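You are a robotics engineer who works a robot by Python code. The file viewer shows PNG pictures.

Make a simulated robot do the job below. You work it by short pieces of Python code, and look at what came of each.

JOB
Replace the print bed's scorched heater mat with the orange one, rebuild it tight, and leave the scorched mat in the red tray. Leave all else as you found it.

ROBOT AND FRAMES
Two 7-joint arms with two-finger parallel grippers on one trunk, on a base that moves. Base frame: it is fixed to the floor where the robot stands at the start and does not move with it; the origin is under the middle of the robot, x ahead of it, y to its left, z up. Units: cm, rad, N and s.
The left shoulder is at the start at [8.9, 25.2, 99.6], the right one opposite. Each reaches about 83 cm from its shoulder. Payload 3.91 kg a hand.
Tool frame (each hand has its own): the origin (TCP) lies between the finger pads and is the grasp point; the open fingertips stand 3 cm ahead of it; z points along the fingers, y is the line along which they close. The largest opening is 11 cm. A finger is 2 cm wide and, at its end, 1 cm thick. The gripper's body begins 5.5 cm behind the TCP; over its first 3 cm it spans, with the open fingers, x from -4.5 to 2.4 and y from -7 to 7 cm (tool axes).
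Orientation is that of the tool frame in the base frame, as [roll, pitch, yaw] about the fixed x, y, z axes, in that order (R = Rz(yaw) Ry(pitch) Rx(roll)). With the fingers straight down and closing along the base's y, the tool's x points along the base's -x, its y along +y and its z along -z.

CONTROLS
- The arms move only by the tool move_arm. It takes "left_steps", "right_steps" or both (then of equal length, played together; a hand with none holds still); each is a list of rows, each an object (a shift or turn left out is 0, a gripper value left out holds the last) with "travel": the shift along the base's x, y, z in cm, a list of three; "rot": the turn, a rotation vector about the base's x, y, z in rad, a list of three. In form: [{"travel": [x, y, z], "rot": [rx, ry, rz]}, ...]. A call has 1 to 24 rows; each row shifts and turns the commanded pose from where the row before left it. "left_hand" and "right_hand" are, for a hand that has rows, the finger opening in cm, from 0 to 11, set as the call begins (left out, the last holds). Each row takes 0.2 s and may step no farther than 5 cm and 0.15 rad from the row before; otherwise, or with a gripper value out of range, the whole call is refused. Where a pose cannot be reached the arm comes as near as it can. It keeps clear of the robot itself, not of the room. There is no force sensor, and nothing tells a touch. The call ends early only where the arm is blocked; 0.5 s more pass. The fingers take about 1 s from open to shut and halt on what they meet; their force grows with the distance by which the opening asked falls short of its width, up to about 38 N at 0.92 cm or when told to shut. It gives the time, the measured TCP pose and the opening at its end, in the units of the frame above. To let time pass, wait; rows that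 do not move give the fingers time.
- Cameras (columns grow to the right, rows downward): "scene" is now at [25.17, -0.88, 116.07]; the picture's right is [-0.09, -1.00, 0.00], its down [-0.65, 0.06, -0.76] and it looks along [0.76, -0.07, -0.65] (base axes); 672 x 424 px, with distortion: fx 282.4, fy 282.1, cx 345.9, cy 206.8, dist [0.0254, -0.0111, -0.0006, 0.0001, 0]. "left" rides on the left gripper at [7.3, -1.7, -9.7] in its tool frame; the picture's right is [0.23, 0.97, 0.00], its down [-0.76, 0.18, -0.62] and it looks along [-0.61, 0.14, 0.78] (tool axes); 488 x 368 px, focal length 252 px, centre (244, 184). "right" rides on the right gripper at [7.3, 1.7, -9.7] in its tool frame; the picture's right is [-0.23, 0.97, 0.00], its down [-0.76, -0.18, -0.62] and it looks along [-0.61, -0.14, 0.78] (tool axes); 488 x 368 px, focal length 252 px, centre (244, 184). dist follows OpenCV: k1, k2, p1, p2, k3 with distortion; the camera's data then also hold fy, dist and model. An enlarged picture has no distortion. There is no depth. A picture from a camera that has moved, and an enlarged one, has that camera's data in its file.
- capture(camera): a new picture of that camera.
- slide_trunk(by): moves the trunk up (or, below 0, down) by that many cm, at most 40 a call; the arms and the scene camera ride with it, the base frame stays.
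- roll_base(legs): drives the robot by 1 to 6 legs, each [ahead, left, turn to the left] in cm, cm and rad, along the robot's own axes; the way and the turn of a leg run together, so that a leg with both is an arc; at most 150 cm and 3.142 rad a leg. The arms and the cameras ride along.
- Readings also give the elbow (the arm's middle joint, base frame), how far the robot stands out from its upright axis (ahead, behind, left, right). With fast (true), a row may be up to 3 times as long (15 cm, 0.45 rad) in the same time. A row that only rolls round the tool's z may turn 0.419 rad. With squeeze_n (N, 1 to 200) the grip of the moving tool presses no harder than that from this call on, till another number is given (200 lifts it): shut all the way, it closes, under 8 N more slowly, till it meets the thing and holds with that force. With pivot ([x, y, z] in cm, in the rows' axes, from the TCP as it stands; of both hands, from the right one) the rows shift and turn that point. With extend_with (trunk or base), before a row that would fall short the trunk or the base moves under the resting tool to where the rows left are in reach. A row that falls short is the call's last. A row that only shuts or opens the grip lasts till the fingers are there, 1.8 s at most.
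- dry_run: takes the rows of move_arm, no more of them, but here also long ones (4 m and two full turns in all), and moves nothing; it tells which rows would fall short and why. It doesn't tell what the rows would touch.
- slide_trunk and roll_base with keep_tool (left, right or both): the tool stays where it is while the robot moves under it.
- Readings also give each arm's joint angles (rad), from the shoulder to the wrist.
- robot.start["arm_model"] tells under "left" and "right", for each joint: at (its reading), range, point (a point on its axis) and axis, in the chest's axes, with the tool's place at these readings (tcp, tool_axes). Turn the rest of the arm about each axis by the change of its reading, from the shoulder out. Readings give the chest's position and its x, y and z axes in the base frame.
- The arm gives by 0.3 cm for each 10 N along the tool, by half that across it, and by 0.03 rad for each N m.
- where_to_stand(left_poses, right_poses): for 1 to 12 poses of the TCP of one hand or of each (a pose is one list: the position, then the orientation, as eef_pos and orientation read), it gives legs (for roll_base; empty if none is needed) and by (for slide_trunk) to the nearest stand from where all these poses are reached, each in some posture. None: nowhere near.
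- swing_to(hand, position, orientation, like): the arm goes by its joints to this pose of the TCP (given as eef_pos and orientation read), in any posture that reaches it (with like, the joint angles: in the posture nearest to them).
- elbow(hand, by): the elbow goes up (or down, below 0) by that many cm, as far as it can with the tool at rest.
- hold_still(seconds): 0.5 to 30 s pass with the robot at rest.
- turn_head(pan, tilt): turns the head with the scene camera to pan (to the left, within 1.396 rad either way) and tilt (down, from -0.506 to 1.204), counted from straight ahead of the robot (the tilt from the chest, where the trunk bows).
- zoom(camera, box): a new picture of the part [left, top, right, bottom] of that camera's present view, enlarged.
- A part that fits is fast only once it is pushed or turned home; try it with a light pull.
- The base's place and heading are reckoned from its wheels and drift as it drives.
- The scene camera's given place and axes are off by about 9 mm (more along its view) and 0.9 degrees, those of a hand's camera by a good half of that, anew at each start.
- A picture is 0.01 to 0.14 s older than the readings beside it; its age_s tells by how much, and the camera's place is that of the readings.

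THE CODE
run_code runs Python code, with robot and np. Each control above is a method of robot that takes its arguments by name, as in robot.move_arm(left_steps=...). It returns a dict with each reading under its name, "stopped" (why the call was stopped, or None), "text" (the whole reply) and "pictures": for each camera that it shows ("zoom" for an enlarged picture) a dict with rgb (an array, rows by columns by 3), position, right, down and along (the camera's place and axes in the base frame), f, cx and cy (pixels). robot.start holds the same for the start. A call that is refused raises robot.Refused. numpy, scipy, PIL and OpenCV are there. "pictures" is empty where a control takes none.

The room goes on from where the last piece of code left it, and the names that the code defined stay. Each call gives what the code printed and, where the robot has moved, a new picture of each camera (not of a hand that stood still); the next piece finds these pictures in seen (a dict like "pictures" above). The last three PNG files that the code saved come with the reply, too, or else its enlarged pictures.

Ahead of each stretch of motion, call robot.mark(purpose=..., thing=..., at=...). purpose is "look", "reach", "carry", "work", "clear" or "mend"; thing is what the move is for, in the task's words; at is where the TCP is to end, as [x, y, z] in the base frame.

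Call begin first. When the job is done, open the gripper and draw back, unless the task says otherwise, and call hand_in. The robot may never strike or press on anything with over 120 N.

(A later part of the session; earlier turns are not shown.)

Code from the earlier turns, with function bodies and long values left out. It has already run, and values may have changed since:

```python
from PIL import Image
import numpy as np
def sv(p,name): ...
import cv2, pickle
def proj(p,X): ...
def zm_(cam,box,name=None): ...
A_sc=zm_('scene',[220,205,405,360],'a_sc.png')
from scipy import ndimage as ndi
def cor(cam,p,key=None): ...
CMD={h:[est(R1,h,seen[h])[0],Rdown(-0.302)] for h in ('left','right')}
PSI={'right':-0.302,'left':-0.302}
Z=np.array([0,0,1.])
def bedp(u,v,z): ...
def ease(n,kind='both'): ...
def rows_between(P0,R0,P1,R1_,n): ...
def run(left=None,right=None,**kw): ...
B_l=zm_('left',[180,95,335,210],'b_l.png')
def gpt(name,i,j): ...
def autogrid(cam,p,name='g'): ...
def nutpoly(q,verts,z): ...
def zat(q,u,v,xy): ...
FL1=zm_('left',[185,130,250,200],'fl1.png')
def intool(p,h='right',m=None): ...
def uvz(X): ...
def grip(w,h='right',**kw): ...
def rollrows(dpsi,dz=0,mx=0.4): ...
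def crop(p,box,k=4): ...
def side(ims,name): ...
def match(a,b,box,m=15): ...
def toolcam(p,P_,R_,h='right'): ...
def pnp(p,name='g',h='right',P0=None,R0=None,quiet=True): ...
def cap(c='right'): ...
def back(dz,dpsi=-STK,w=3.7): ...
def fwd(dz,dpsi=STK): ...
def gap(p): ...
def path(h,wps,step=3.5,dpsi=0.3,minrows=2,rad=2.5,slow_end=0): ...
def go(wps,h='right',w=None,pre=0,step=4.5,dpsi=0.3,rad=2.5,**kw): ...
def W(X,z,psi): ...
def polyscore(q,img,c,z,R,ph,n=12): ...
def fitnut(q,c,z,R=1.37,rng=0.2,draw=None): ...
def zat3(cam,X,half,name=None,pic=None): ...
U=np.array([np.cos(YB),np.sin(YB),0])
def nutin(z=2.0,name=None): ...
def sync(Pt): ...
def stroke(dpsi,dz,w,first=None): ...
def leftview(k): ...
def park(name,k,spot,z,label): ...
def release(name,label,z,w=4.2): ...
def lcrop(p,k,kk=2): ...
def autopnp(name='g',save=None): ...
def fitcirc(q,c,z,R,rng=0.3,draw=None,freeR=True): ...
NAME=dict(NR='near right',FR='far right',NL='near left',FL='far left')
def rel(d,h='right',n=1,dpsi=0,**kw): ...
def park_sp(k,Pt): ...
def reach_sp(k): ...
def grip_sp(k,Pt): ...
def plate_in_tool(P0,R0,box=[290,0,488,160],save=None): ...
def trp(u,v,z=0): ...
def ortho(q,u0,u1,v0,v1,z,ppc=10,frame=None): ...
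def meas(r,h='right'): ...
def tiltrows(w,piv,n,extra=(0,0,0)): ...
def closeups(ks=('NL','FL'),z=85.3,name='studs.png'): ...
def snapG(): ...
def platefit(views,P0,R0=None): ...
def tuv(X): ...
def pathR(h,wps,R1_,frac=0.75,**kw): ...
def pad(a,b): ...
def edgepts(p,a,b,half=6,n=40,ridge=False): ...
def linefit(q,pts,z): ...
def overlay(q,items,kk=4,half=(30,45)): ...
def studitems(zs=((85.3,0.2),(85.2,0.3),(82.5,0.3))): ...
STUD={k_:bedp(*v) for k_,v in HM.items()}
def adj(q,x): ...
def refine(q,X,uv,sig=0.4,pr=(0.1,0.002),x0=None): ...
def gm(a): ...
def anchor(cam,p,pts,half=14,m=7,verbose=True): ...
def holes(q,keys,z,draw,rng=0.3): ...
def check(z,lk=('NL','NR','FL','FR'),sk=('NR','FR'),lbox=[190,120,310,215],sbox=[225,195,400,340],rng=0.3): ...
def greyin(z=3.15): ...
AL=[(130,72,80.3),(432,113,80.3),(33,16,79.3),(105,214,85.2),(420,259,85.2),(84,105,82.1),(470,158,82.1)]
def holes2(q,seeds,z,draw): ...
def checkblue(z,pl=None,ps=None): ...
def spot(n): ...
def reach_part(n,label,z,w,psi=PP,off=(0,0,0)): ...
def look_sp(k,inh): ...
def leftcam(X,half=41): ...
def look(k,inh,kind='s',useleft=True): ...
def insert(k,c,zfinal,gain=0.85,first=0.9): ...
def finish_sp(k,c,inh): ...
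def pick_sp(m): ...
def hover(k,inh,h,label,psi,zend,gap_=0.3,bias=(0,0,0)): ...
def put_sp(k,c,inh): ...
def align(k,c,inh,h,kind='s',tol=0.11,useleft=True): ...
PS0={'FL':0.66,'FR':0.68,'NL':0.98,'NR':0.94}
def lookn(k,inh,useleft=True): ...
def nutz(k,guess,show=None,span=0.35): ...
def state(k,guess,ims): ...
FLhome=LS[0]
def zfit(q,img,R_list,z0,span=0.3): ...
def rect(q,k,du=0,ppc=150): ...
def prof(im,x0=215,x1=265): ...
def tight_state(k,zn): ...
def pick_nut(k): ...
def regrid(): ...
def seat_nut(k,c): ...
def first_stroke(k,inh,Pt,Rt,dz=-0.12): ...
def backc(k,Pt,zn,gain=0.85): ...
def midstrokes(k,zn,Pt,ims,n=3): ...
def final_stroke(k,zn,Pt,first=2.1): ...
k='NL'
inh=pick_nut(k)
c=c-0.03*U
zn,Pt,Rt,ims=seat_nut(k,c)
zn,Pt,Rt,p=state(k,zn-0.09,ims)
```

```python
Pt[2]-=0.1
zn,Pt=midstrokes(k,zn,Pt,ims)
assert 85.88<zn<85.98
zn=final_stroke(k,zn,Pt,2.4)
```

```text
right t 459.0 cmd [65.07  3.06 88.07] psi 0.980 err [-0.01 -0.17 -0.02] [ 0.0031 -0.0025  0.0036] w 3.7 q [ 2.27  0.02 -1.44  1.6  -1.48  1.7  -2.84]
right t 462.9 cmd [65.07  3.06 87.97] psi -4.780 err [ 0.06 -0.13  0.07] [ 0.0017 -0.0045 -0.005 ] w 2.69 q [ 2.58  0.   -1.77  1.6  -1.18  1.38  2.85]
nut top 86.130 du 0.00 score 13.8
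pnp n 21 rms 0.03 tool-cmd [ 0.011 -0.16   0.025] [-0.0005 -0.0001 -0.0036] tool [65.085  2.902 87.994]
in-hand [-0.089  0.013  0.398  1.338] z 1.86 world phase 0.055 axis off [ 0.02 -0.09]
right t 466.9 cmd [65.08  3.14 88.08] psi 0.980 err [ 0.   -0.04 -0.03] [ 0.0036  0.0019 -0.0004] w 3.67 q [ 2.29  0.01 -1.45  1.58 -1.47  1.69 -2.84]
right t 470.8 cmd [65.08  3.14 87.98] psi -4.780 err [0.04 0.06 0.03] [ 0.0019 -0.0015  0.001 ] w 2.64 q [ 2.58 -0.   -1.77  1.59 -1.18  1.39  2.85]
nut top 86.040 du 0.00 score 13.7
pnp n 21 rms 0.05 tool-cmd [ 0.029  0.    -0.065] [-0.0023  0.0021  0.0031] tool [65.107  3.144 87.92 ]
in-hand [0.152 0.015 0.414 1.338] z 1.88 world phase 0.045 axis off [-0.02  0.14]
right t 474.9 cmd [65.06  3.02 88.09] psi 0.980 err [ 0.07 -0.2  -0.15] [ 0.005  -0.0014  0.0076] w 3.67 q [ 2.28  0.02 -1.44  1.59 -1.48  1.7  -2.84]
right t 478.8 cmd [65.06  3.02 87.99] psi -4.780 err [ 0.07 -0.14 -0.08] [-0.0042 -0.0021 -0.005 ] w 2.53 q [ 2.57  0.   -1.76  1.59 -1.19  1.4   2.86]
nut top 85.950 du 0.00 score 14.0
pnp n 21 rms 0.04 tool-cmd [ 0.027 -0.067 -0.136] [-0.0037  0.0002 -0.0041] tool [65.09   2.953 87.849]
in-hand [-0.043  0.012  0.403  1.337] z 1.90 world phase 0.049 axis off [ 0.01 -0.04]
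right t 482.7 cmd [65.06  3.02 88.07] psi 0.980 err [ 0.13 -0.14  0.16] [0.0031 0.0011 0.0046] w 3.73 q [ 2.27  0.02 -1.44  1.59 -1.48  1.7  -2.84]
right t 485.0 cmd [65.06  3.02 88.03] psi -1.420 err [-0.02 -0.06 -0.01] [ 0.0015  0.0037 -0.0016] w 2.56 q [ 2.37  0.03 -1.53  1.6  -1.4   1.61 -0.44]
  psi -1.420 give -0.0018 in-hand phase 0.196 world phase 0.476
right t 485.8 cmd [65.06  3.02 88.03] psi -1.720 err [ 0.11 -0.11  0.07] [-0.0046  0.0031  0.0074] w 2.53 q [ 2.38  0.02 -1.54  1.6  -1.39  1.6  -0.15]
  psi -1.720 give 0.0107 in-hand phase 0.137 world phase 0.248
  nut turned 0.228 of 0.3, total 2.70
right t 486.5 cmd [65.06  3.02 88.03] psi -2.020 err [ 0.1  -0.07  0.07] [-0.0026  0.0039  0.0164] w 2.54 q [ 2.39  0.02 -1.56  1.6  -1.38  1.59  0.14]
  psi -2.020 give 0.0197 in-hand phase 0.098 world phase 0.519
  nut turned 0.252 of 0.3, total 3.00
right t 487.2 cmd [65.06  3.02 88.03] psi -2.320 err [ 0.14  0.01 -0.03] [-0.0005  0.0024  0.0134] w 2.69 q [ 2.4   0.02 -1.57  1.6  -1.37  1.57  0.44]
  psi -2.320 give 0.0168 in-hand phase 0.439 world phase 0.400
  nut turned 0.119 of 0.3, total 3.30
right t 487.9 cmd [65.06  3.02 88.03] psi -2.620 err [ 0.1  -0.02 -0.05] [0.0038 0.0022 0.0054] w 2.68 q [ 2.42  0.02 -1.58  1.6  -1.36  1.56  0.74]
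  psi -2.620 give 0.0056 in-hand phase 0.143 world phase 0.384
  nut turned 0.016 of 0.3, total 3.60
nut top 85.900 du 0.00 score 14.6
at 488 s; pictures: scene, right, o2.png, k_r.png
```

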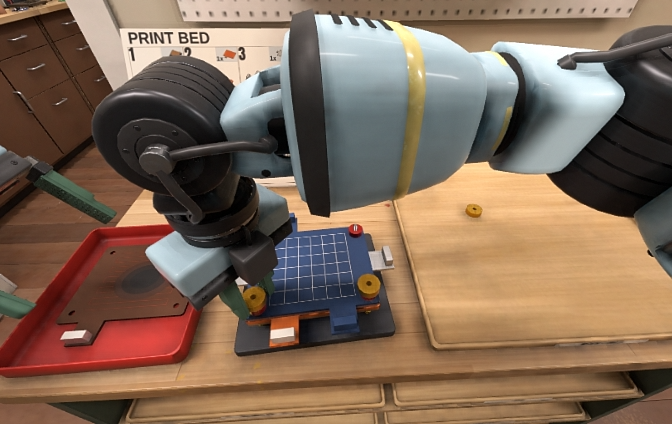

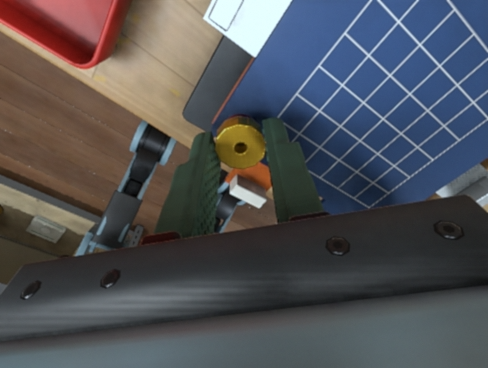

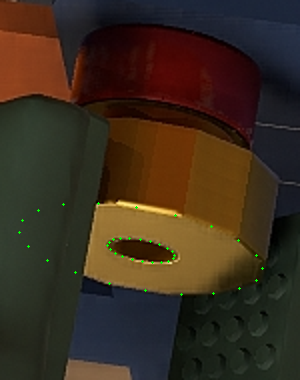

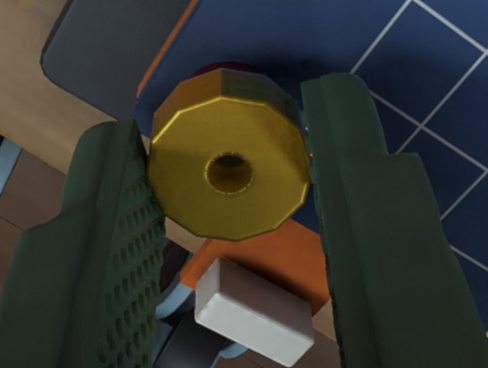

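```python
robot.mark(purpose='clear',thing='near left thumb nut',at=[*STUD[k][:2].round(1).tolist(),91])
r=grip(4.0)
CMD['right'][0]+=np.array([0.03,-0.05,-0.03])
k='FR'; inh=pick_nut(k); regrid()
r=hover(k,inh,1.35,NAME[k]+' thumb nut',PS0[k],88.3,gap_=0.35)
c=lookn(k,inh); print(inh)
```

```text
right t 488.7 cmd [65.06  3.02 88.03] psi -2.620 err [ 0.16  0.01 -0.03] [ 0.0049  0.0027 -0.0046] w 4.08 q [ 2.42  0.02 -1.58  1.6  -1.36  1.56  0.75]
right t 491.9 cmd [ 70.94 -37.37  82.05] psi -1.950 err [-0.03  0.05 -0.08] [ 0.     -0.0028  0.0044] w 4.08 q [ 2.24  0.74 -1.61  1.38 -1.54  1.56 -0.85]
seen [0.161 0.02  0.27  1.351] [ 70.83 -37.4   81.88]
right t 492.4 cmd [ 71.01 -37.25  82.15] psi -1.950 err [-0.17  0.15 -0.11] [ 0.     -0.0028  0.0044] w 4.08 q [ 2.24  0.73 -1.61  1.39 -1.54  1.56 -0.84]
right t 493.0 cmd [ 71.01 -37.25  82.15] psi -1.950 err [-0.16  0.15 -0.1 ] [ 0.     -0.0028  0.0044] w 2.58 q [ 2.24  0.73 -1.61  1.39 -1.54  1.56 -0.84]
in hand [-0.068 -0.025  0.247  1.358] 2.02
scene anchor [(0.95, [-0.2, -0.2]), (0.98, [-0.0, -0.8]), (0.98, [-0.0, -0.9])] res 0.08
grid 335 rms cells 0.0053 49
plate uvz [ 0.129  0.068 83.517] rot about u,v,z [-0.0002  0.0009  0.0006] rms px 0.02
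grid shift [ 0.075  0.087 83.517] -0.0009
right t 496.6 cmd [ 71.13 -12.99  89.05] psi 0.680 err [-0.   -0.11 -0.02] [ 0.0062  0.0012 -0.0014] w 2.58 q [ 2.31  0.32 -1.47  1.51 -1.46  1.71 -2.92]
pnp n 42 rms 0.06 tool-cmd [ 0.011 -0.085 -0.018] [ 0.0039 -0.0001 -0.0022] tool [ 71.145 -13.077  89.033]
hand cam only [ 0.014 -0.048 87.012] in-hand [-0.082 -0.006  0.242  1.399] world phase 0.435
both [ 0.001 -0.06  87.042] [10.854 -0.03   0.   ]
[-0.06466625 -0.00209164  1.99093201]
at 497 s; pictures: scene, right, k_r.png, k_s.png, o1.png
```

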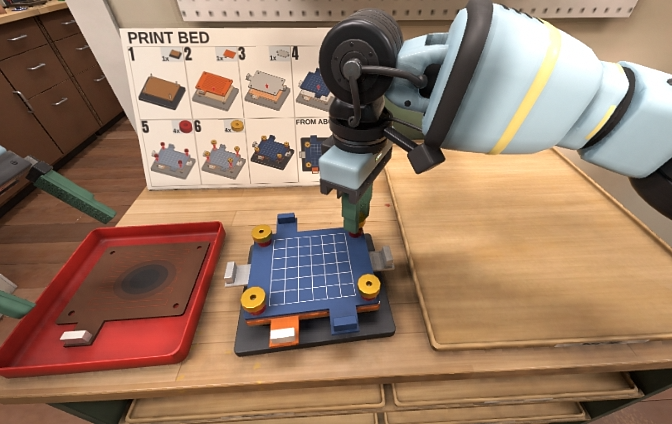

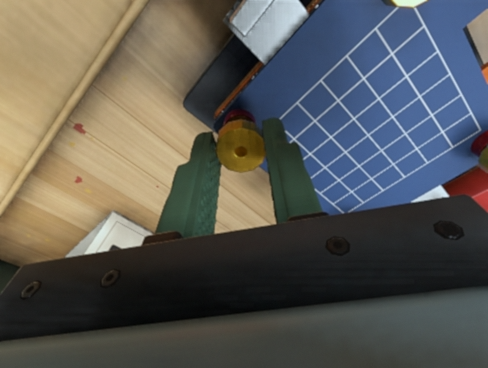

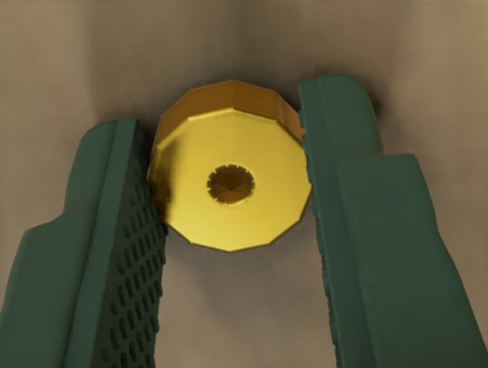

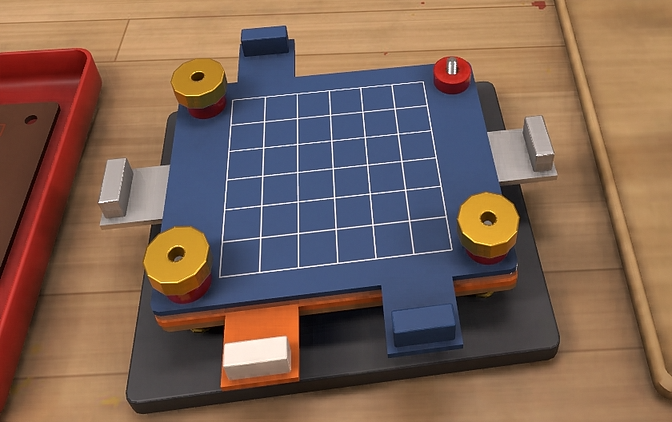

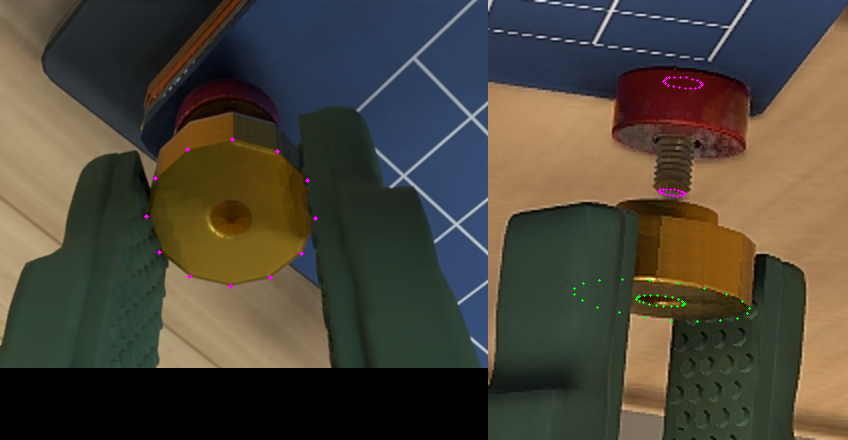

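```python
zn,Pt,Rt,ims=seat_nut(k,c)
assert zn<86.4
z0=zn; r=first_stroke(k,inh,Pt,Rt,-0.12)
zn,Pt,Rt,p=state(k,zn-0.09,ims); side(ims,'o2.png'); sv(p,'k_r.png')
```

```text
right t 498.0 cmd [ 71.15 -12.95  88.18] psi 0.680 err [ 0.05 -0.01  0.26] [ 0.004   0.0007 -0.0054] w 2.53 q [ 2.3   0.32 -1.48  1.51 -1.48  1.7  -2.92]
nut top 86.270 du 0.02 score 10.2
pnp n 40 rms 0.05 tool-cmd [ 0.05  -0.08   0.123] [ 0.0024 -0.0019 -0.0078] tool [ 71.196 -13.025  88.302]
axis off [ 0.01  -0.056 88.302] in-hand z 2.03
right t 501.5 cmd [ 71.17 -12.97  88.06] psi -5.080 err [0.18 0.06 0.19] [-0.001  -0.0054 -0.004 ] w 2.52 q [ 2.51  0.31 -1.78  1.51 -1.26  1.49  2.8 ]
nut top 86.200 du 0.04 score 12.8
pnp n 22 rms 0.06 tool-cmd [ 0.055 -0.047  0.105] [ 0.0011 -0.0024 -0.0046] tool [ 71.227 -13.013  88.164]
in-hand [-0.002  0.028  0.161  1.35 ] z 1.96 world phase 0.515 axis off [ 0.04 -0.04]
at 501 s; pictures: scene, right, o2.png, k_r.png
```

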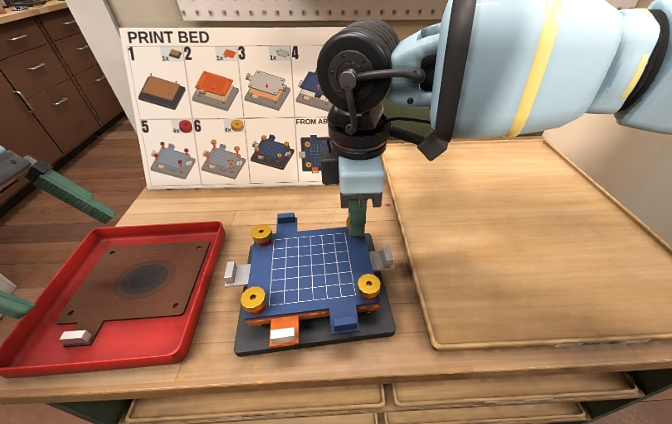

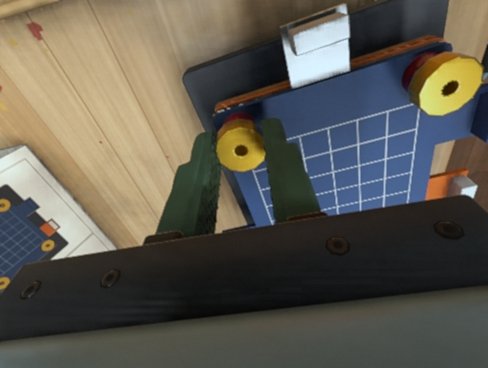

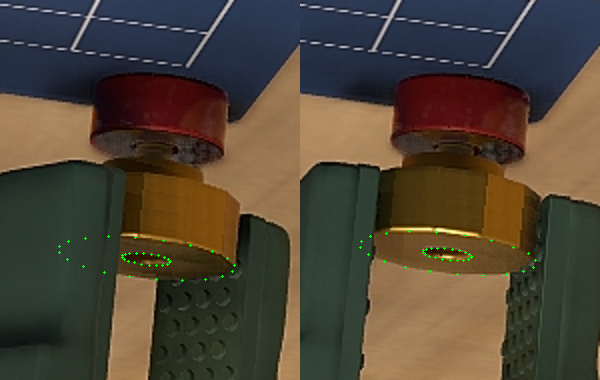

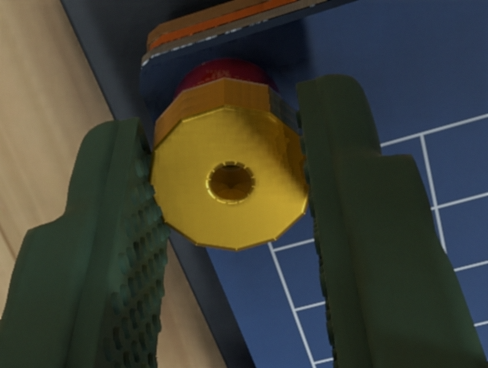

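```python
Pt[2]-=0.1
zn,Pt=midstrokes(k,zn,Pt,ims)
assert 85.87<zn<85.98
zn=final_stroke(k,zn,Pt,2.6)
```

```text
right t 505.4 cmd [ 71.17 -12.97  88.17] psi 0.680 err [-0.02  0.15  0.11] [-0.0006 -0.003   0.0066] w 3.71 q [ 2.29  0.32 -1.48  1.52 -1.48  1.7  -2.93]
right t 509.6 cmd [ 71.17 -12.97  88.07] psi -5.080 err [ 0.06 -0.07  0.13] [ 0.0011 -0.0054 -0.001 ] w 2.67 q [ 2.49  0.31 -1.77  1.51 -1.28  1.49  2.8 ]
nut top 86.100 du 0.04 score 12.7
pnp n 22 rms 0.07 tool-cmd [ 0.046 -0.059 -0.006] [ 0.001  -0.0042 -0.0009] tool [ 71.218 -13.025  88.068]
in-hand [-0.017  0.029  0.157  1.353] z 1.97 world phase 0.522 axis off [ 0.03 -0.05]
right t 513.5 cmd [ 71.17 -12.97  88.09] psi 0.680 err [-0.07 -0.03 -0.12] [0.0026 0.0009 0.0066] w 3.67 q [ 2.28  0.32 -1.48  1.51 -1.49  1.7  -2.93]
right t 517.6 cmd [ 71.17 -12.97  87.99] psi -5.080 err [ 0.13 -0.04 -0.05] [-0.0035 -0.0034 -0.005 ] w 2.63 q [ 2.49  0.31 -1.75  1.51 -1.29  1.5   2.81]
nut top 86.020 du 0.02 score 12.7
pnp n 22 rms 0.07 tool-cmd [ 0.037 -0.084 -0.116] [-0.0021 -0.0024 -0.0058] tool [ 71.21 -13.05  87.87]
in-hand [-0.045  0.028  0.16   1.352] z 1.85 world phase 0.514 axis off [ 0.03 -0.08]
right t 521.7 cmd [ 71.17 -12.9   88.12] psi 0.680 err [-0.02  0.11 -0.17] [0.0062 0.0012 0.0046] w 3.68 q [ 2.28  0.32 -1.48  1.52 -1.49  1.69 -2.93]
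right t 525.6 cmd [ 71.17 -12.9   88.02] psi -5.080 err [ 0.06 -0.14 -0.15] [-0.0028 -0.0015 -0.007 ] w 2.48 q [ 2.48  0.31 -1.75  1.51 -1.29  1.5   2.81]
nut top 85.920 du 0.02 score 12.5
pnp n 22 rms 0.07 tool-cmd [ 0.044 -0.155 -0.184] [-0.0039 -0.0005 -0.0061] tool [ 71.21  -13.051  87.832]
in-hand [-0.055  0.024  0.144  1.352] z 1.91 world phase 0.007 axis off [ 0.03 -0.08]
right t 529.9 cmd [ 71.16 -12.86  88.08] psi 0.680 err [-0.01  0.02 -0.13] [0.0048 0.0014 0.0016] w 3.72 q [ 2.29  0.32 -1.48  1.51 -1.48  1.7  -2.93]
right t 532.3 cmd [ 71.16 -12.86  88.05] psi -1.920 err [ 0.28  0.05 -0.1 ] [-0.0031 -0.0059  0.0084] w 2.48 q [ 2.35  0.32 -1.57  1.52 -1.44  1.62 -0.33]
  psi -1.920 give 0.0071 in-hand phase 0.405 world phase 0.300
right t 533.1 cmd [ 71.16 -12.86  88.05] psi -2.220 err [ 0.28  0.04 -0.11] [ 0.0011 -0.0053  0.0194] w 2.47 q [ 2.35  0.33 -1.58  1.52 -1.43  1.61 -0.04]
  psi -2.220 give 0.0187 in-hand phase 0.388 world phase 0.029
  nut turned 0.271 of 0.3, total 2.90
right t 533.8 cmd [ 71.16 -12.86  88.05] psi -2.520 err [ 0.27  0.01 -0.12] [-0.0025 -0.0044  0.0274] w 2.56 q [ 2.36  0.32 -1.58  1.52 -1.43  1.61  0.25]
  psi -2.520 give 0.0277 in-hand phase 0.352 world phase 0.297
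  nut turned 0.255 of 0.3, total 3.20
right t 534.5 cmd [ 71.16 -12.86  88.05] psi -2.820 err [-0.04 -0.16 -0.11] [ 0.0023 -0.0024  0.0164] w 2.67 q [ 2.38  0.33 -1.61  1.53 -1.41  1.59  0.56]
  psi -2.820 give 0.0182 in-hand phase 0.090 world phase 0.250
  nut turned 0.047 of 0.3, total 3.50
nut top 85.890 du 0.00 score 7.8
at 534 s; pictures: scene, right, o2.png, k_r.png
```

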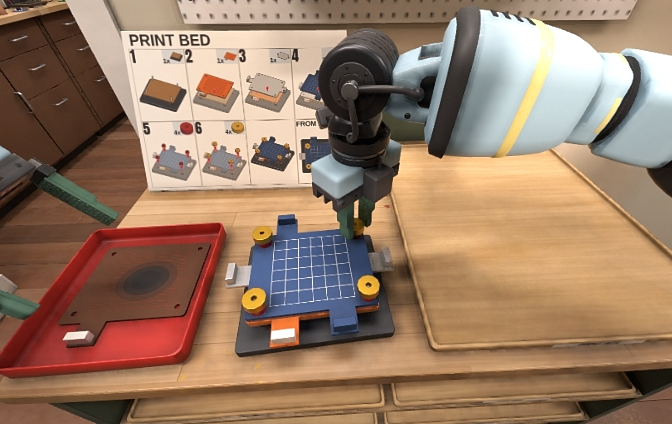

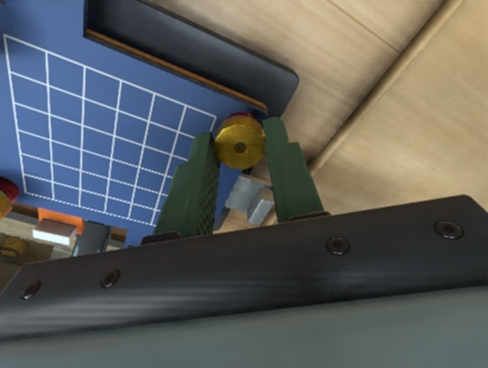

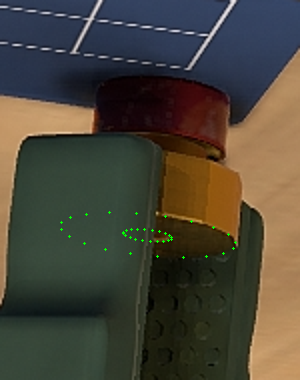

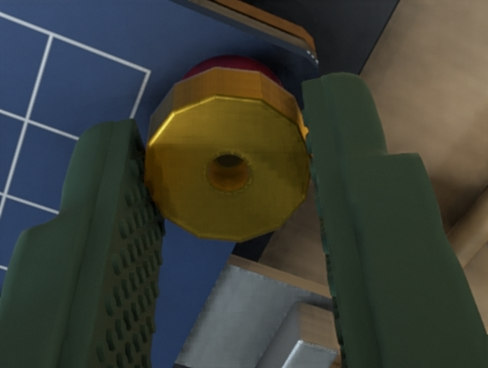

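```python
robot.mark(purpose='clear',thing='print bed',at=[56,-28,99])
r=grip(5.0)
here=CMD['right'][0]
r=go([W(here,94,PSI['right']),(56,-28,99,-1.2)],w=8.0,rad=3)
F_s=zm_('scene',[220,205,405,360],'k_s.png'); F_l=zm_('left',[185,110,315,208],'k_l.png')
for k in ('NL','NR','FL','FR'): nutz(k,85.88,span=0.2)
side([Image.fromarray(A_sc['rgb']),Image.fromarray(F_s['rgb'])],'cmp.png')
```

```text
right t 535.3 cmd [ 71.16 -12.86  88.05] psi -2.820 err [-0.06 -0.13 -0.15] [ 0.001  -0.0018 -0.0016] w 5.02 q [ 2.38  0.33 -1.61  1.53 -1.41  1.59  0.57]
right t 537.9 cmd [ 56. -28.  99.] psi -1.200 err [-0.04 -0.21 -0.15] [0.0044 0.0054 0.0024] w 7.99 q [ 2.5   0.92 -1.38  1.97 -1.21  1.88 -1.11]
nut top 85.900 du 0.00 score 19.6
nut top 85.880 du -0.02 score 15.3
nut top 85.910 du 0.02 score 14.6
nut top 85.900 du 0.04 score 14.4
at 538 s; pictures: scene, right, k_s.png, k_l.png, cmp.png
```

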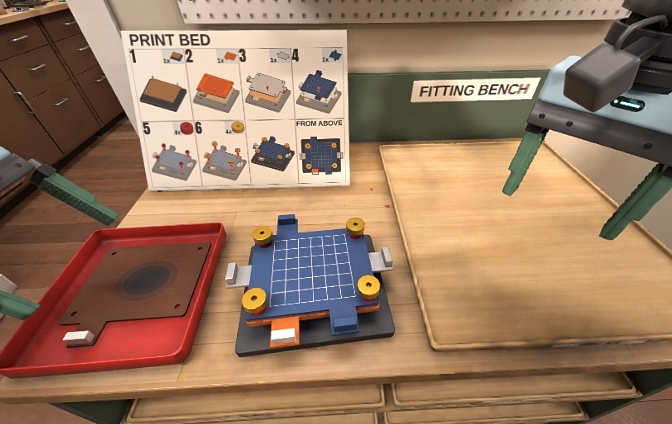

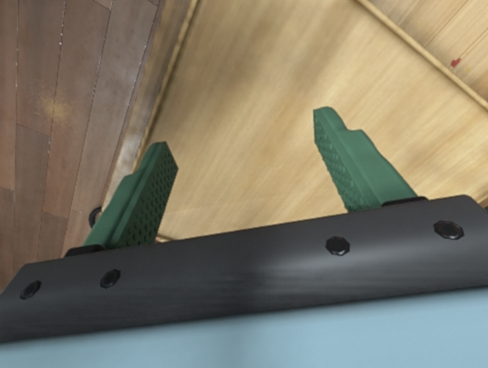

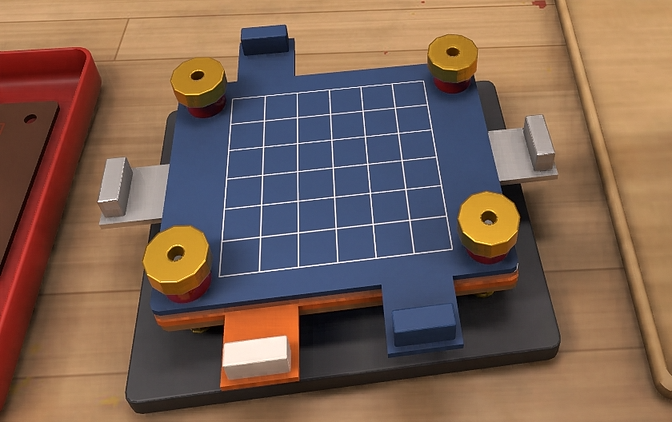

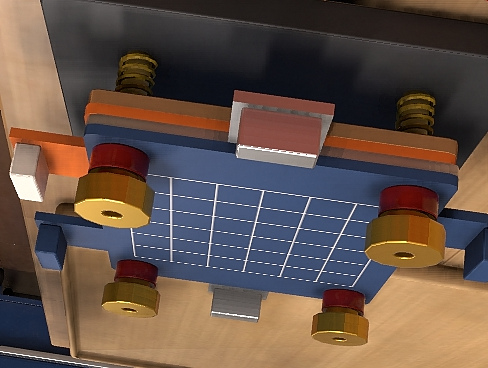

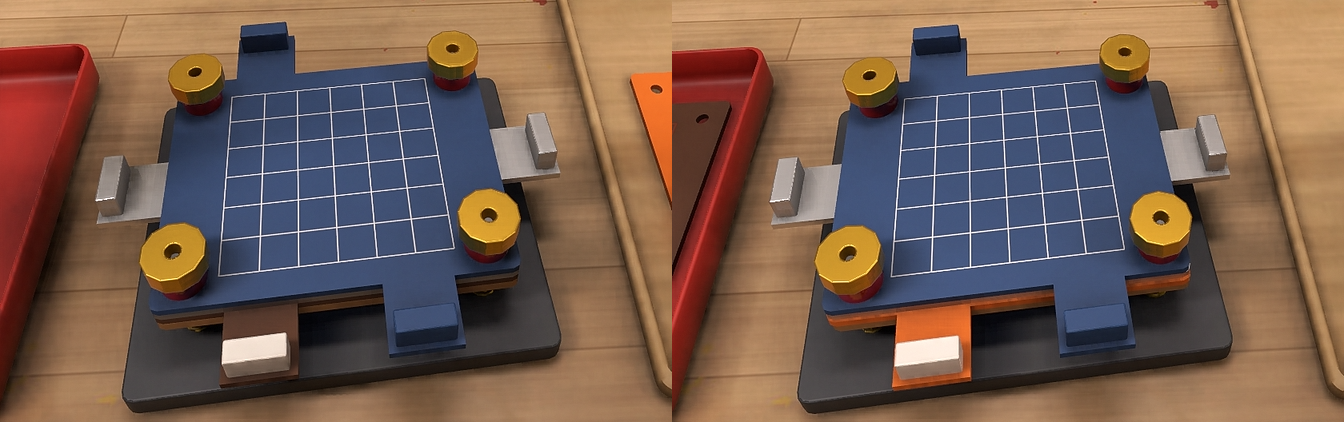

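```python
for nm,p in (('before',B_l),('after',zm_('left',[180,95,335,210]))):
    q=anchor('left',p,AL[:3]+AL[5:],verbose=False); img=ndi.gaussian_filter(q['rgb'].astype(float),(0.7,0.7,0)); out={}
    for k in ('NL','NR','FL','FR'): out[k]=zfit(q,img,(0.37,1.33),85.88,0.15)[1]
    print(nm,out)
sv(zm_('scene',[0,205,240,390]),'k_s.png')
```

```text
before {'NL': np.float64(85.85), 'NR': np.float64(85.86), 'FL': np.float64(85.84), 'FR': np.float64(85.84)}
after {'NL': np.float64(85.87), 'NR': np.float64(85.87), 'FL': np.float64(85.9), 'FR': np.float64(85.84)}
at 538 s; pictures: k_s.png
```

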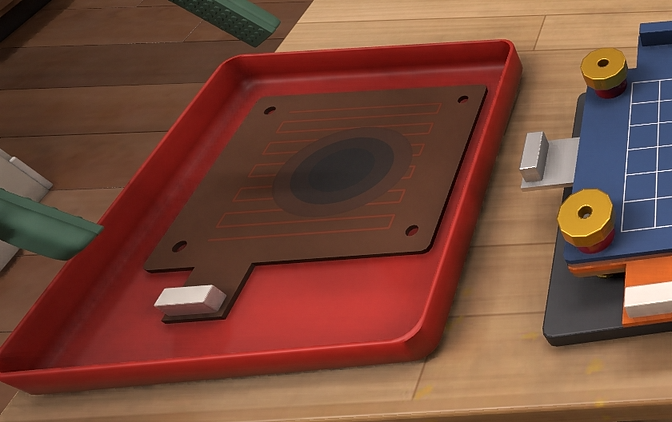

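```python
def rect2(q,k,ppc=100):
    d=(q['position']-STUD[k])*[1,1,0]; d/=np.linalg.norm(d); t=np.cross(Z,d)
    ss=np.arange(-2.2,2.2,1/ppc); zs=np.arange(86.8,80.6,-1/ppc); zz,s2=np.meshgrid(zs,ss,indexing='ij')
    X=STUD[k]+s2.reshape(-1,1)*t+zz.reshape(-1,1)*Z; uv=proj(q,X).reshape(len(zs),len(ss),2).astype(np.float32)
    return {'rgb':cv2.remap(q['rgb'],uv[...,0],uv[...,1],cv2.INTER_CUBIC)}
ims=[]
for k,old in (('FL',FLhome),('NL',FL1)):
    a=rect2(cor('left',old),k); b=rect2(cor('left',zat3('left',STUD[k]+[0,0,84.6],41)),k)
    ims+=[Image.fromarray(a['rgb']),Image.fromarray(b['rgb'])]
    print(k,'hole',match(a,b,(170,65,270,120),20),'spacer foot',match(a,b,(140,335,300,385),20),'base plate edge',match(a,b,(150,505,290,570),20))
side(ims,'cmp.png')
```

```text
FL hole (np.float64(-0.98), np.float64(6.61), 0.94) spacer foot (np.float64(-1.95), np.float64(3.63), 0.98) base plate edge (np.float64(-14.9), np.float64(4.94), 0.7)
NL hole (np.float64(7.71), np.float64(10.38), 0.97) spacer foot (np.float64(12.35), np.float64(8.02), 0.97) base plate edge (np.float64(8.5), np.float64(10.23), 0.85)
at 538 s; pictures: cmp.png
```

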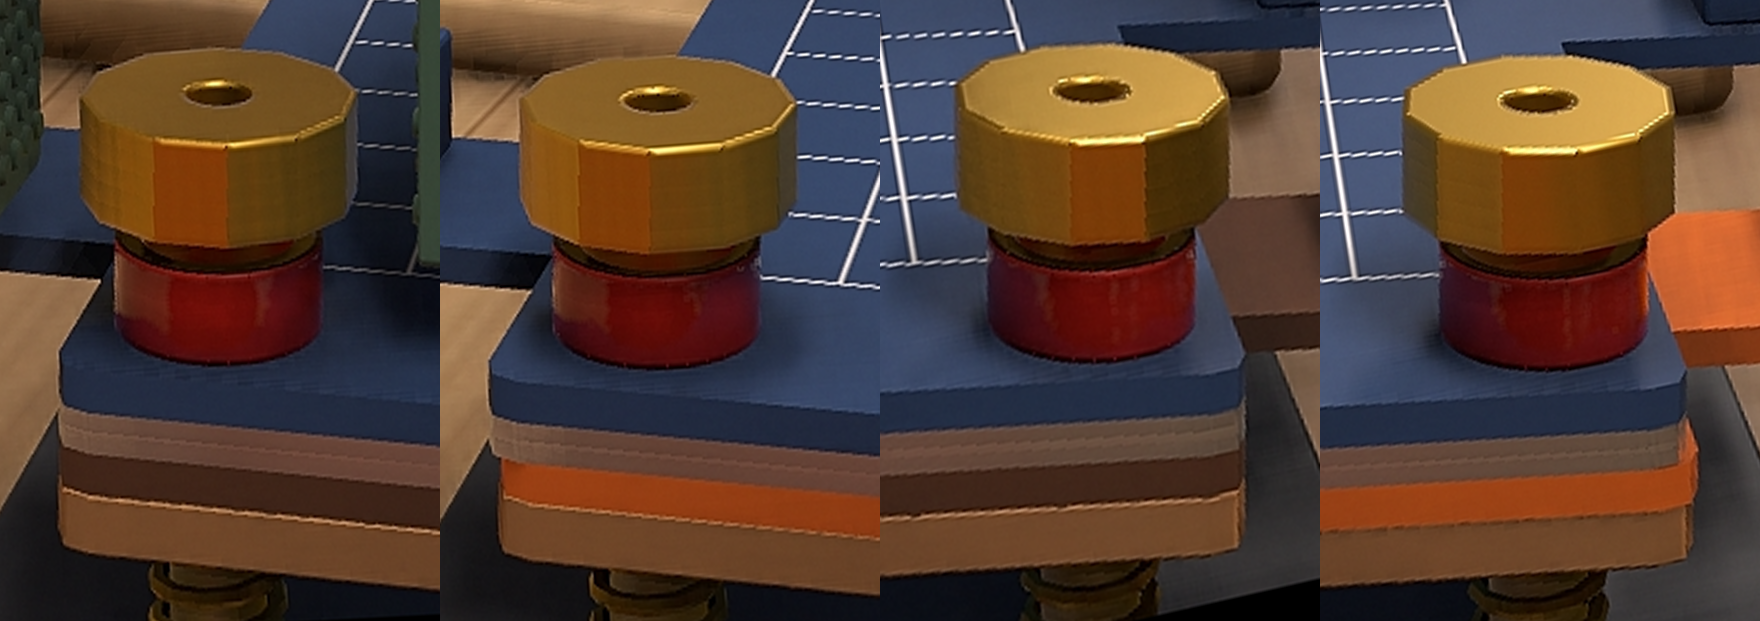

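Request:
hand_in()

```text
Handed in.
```

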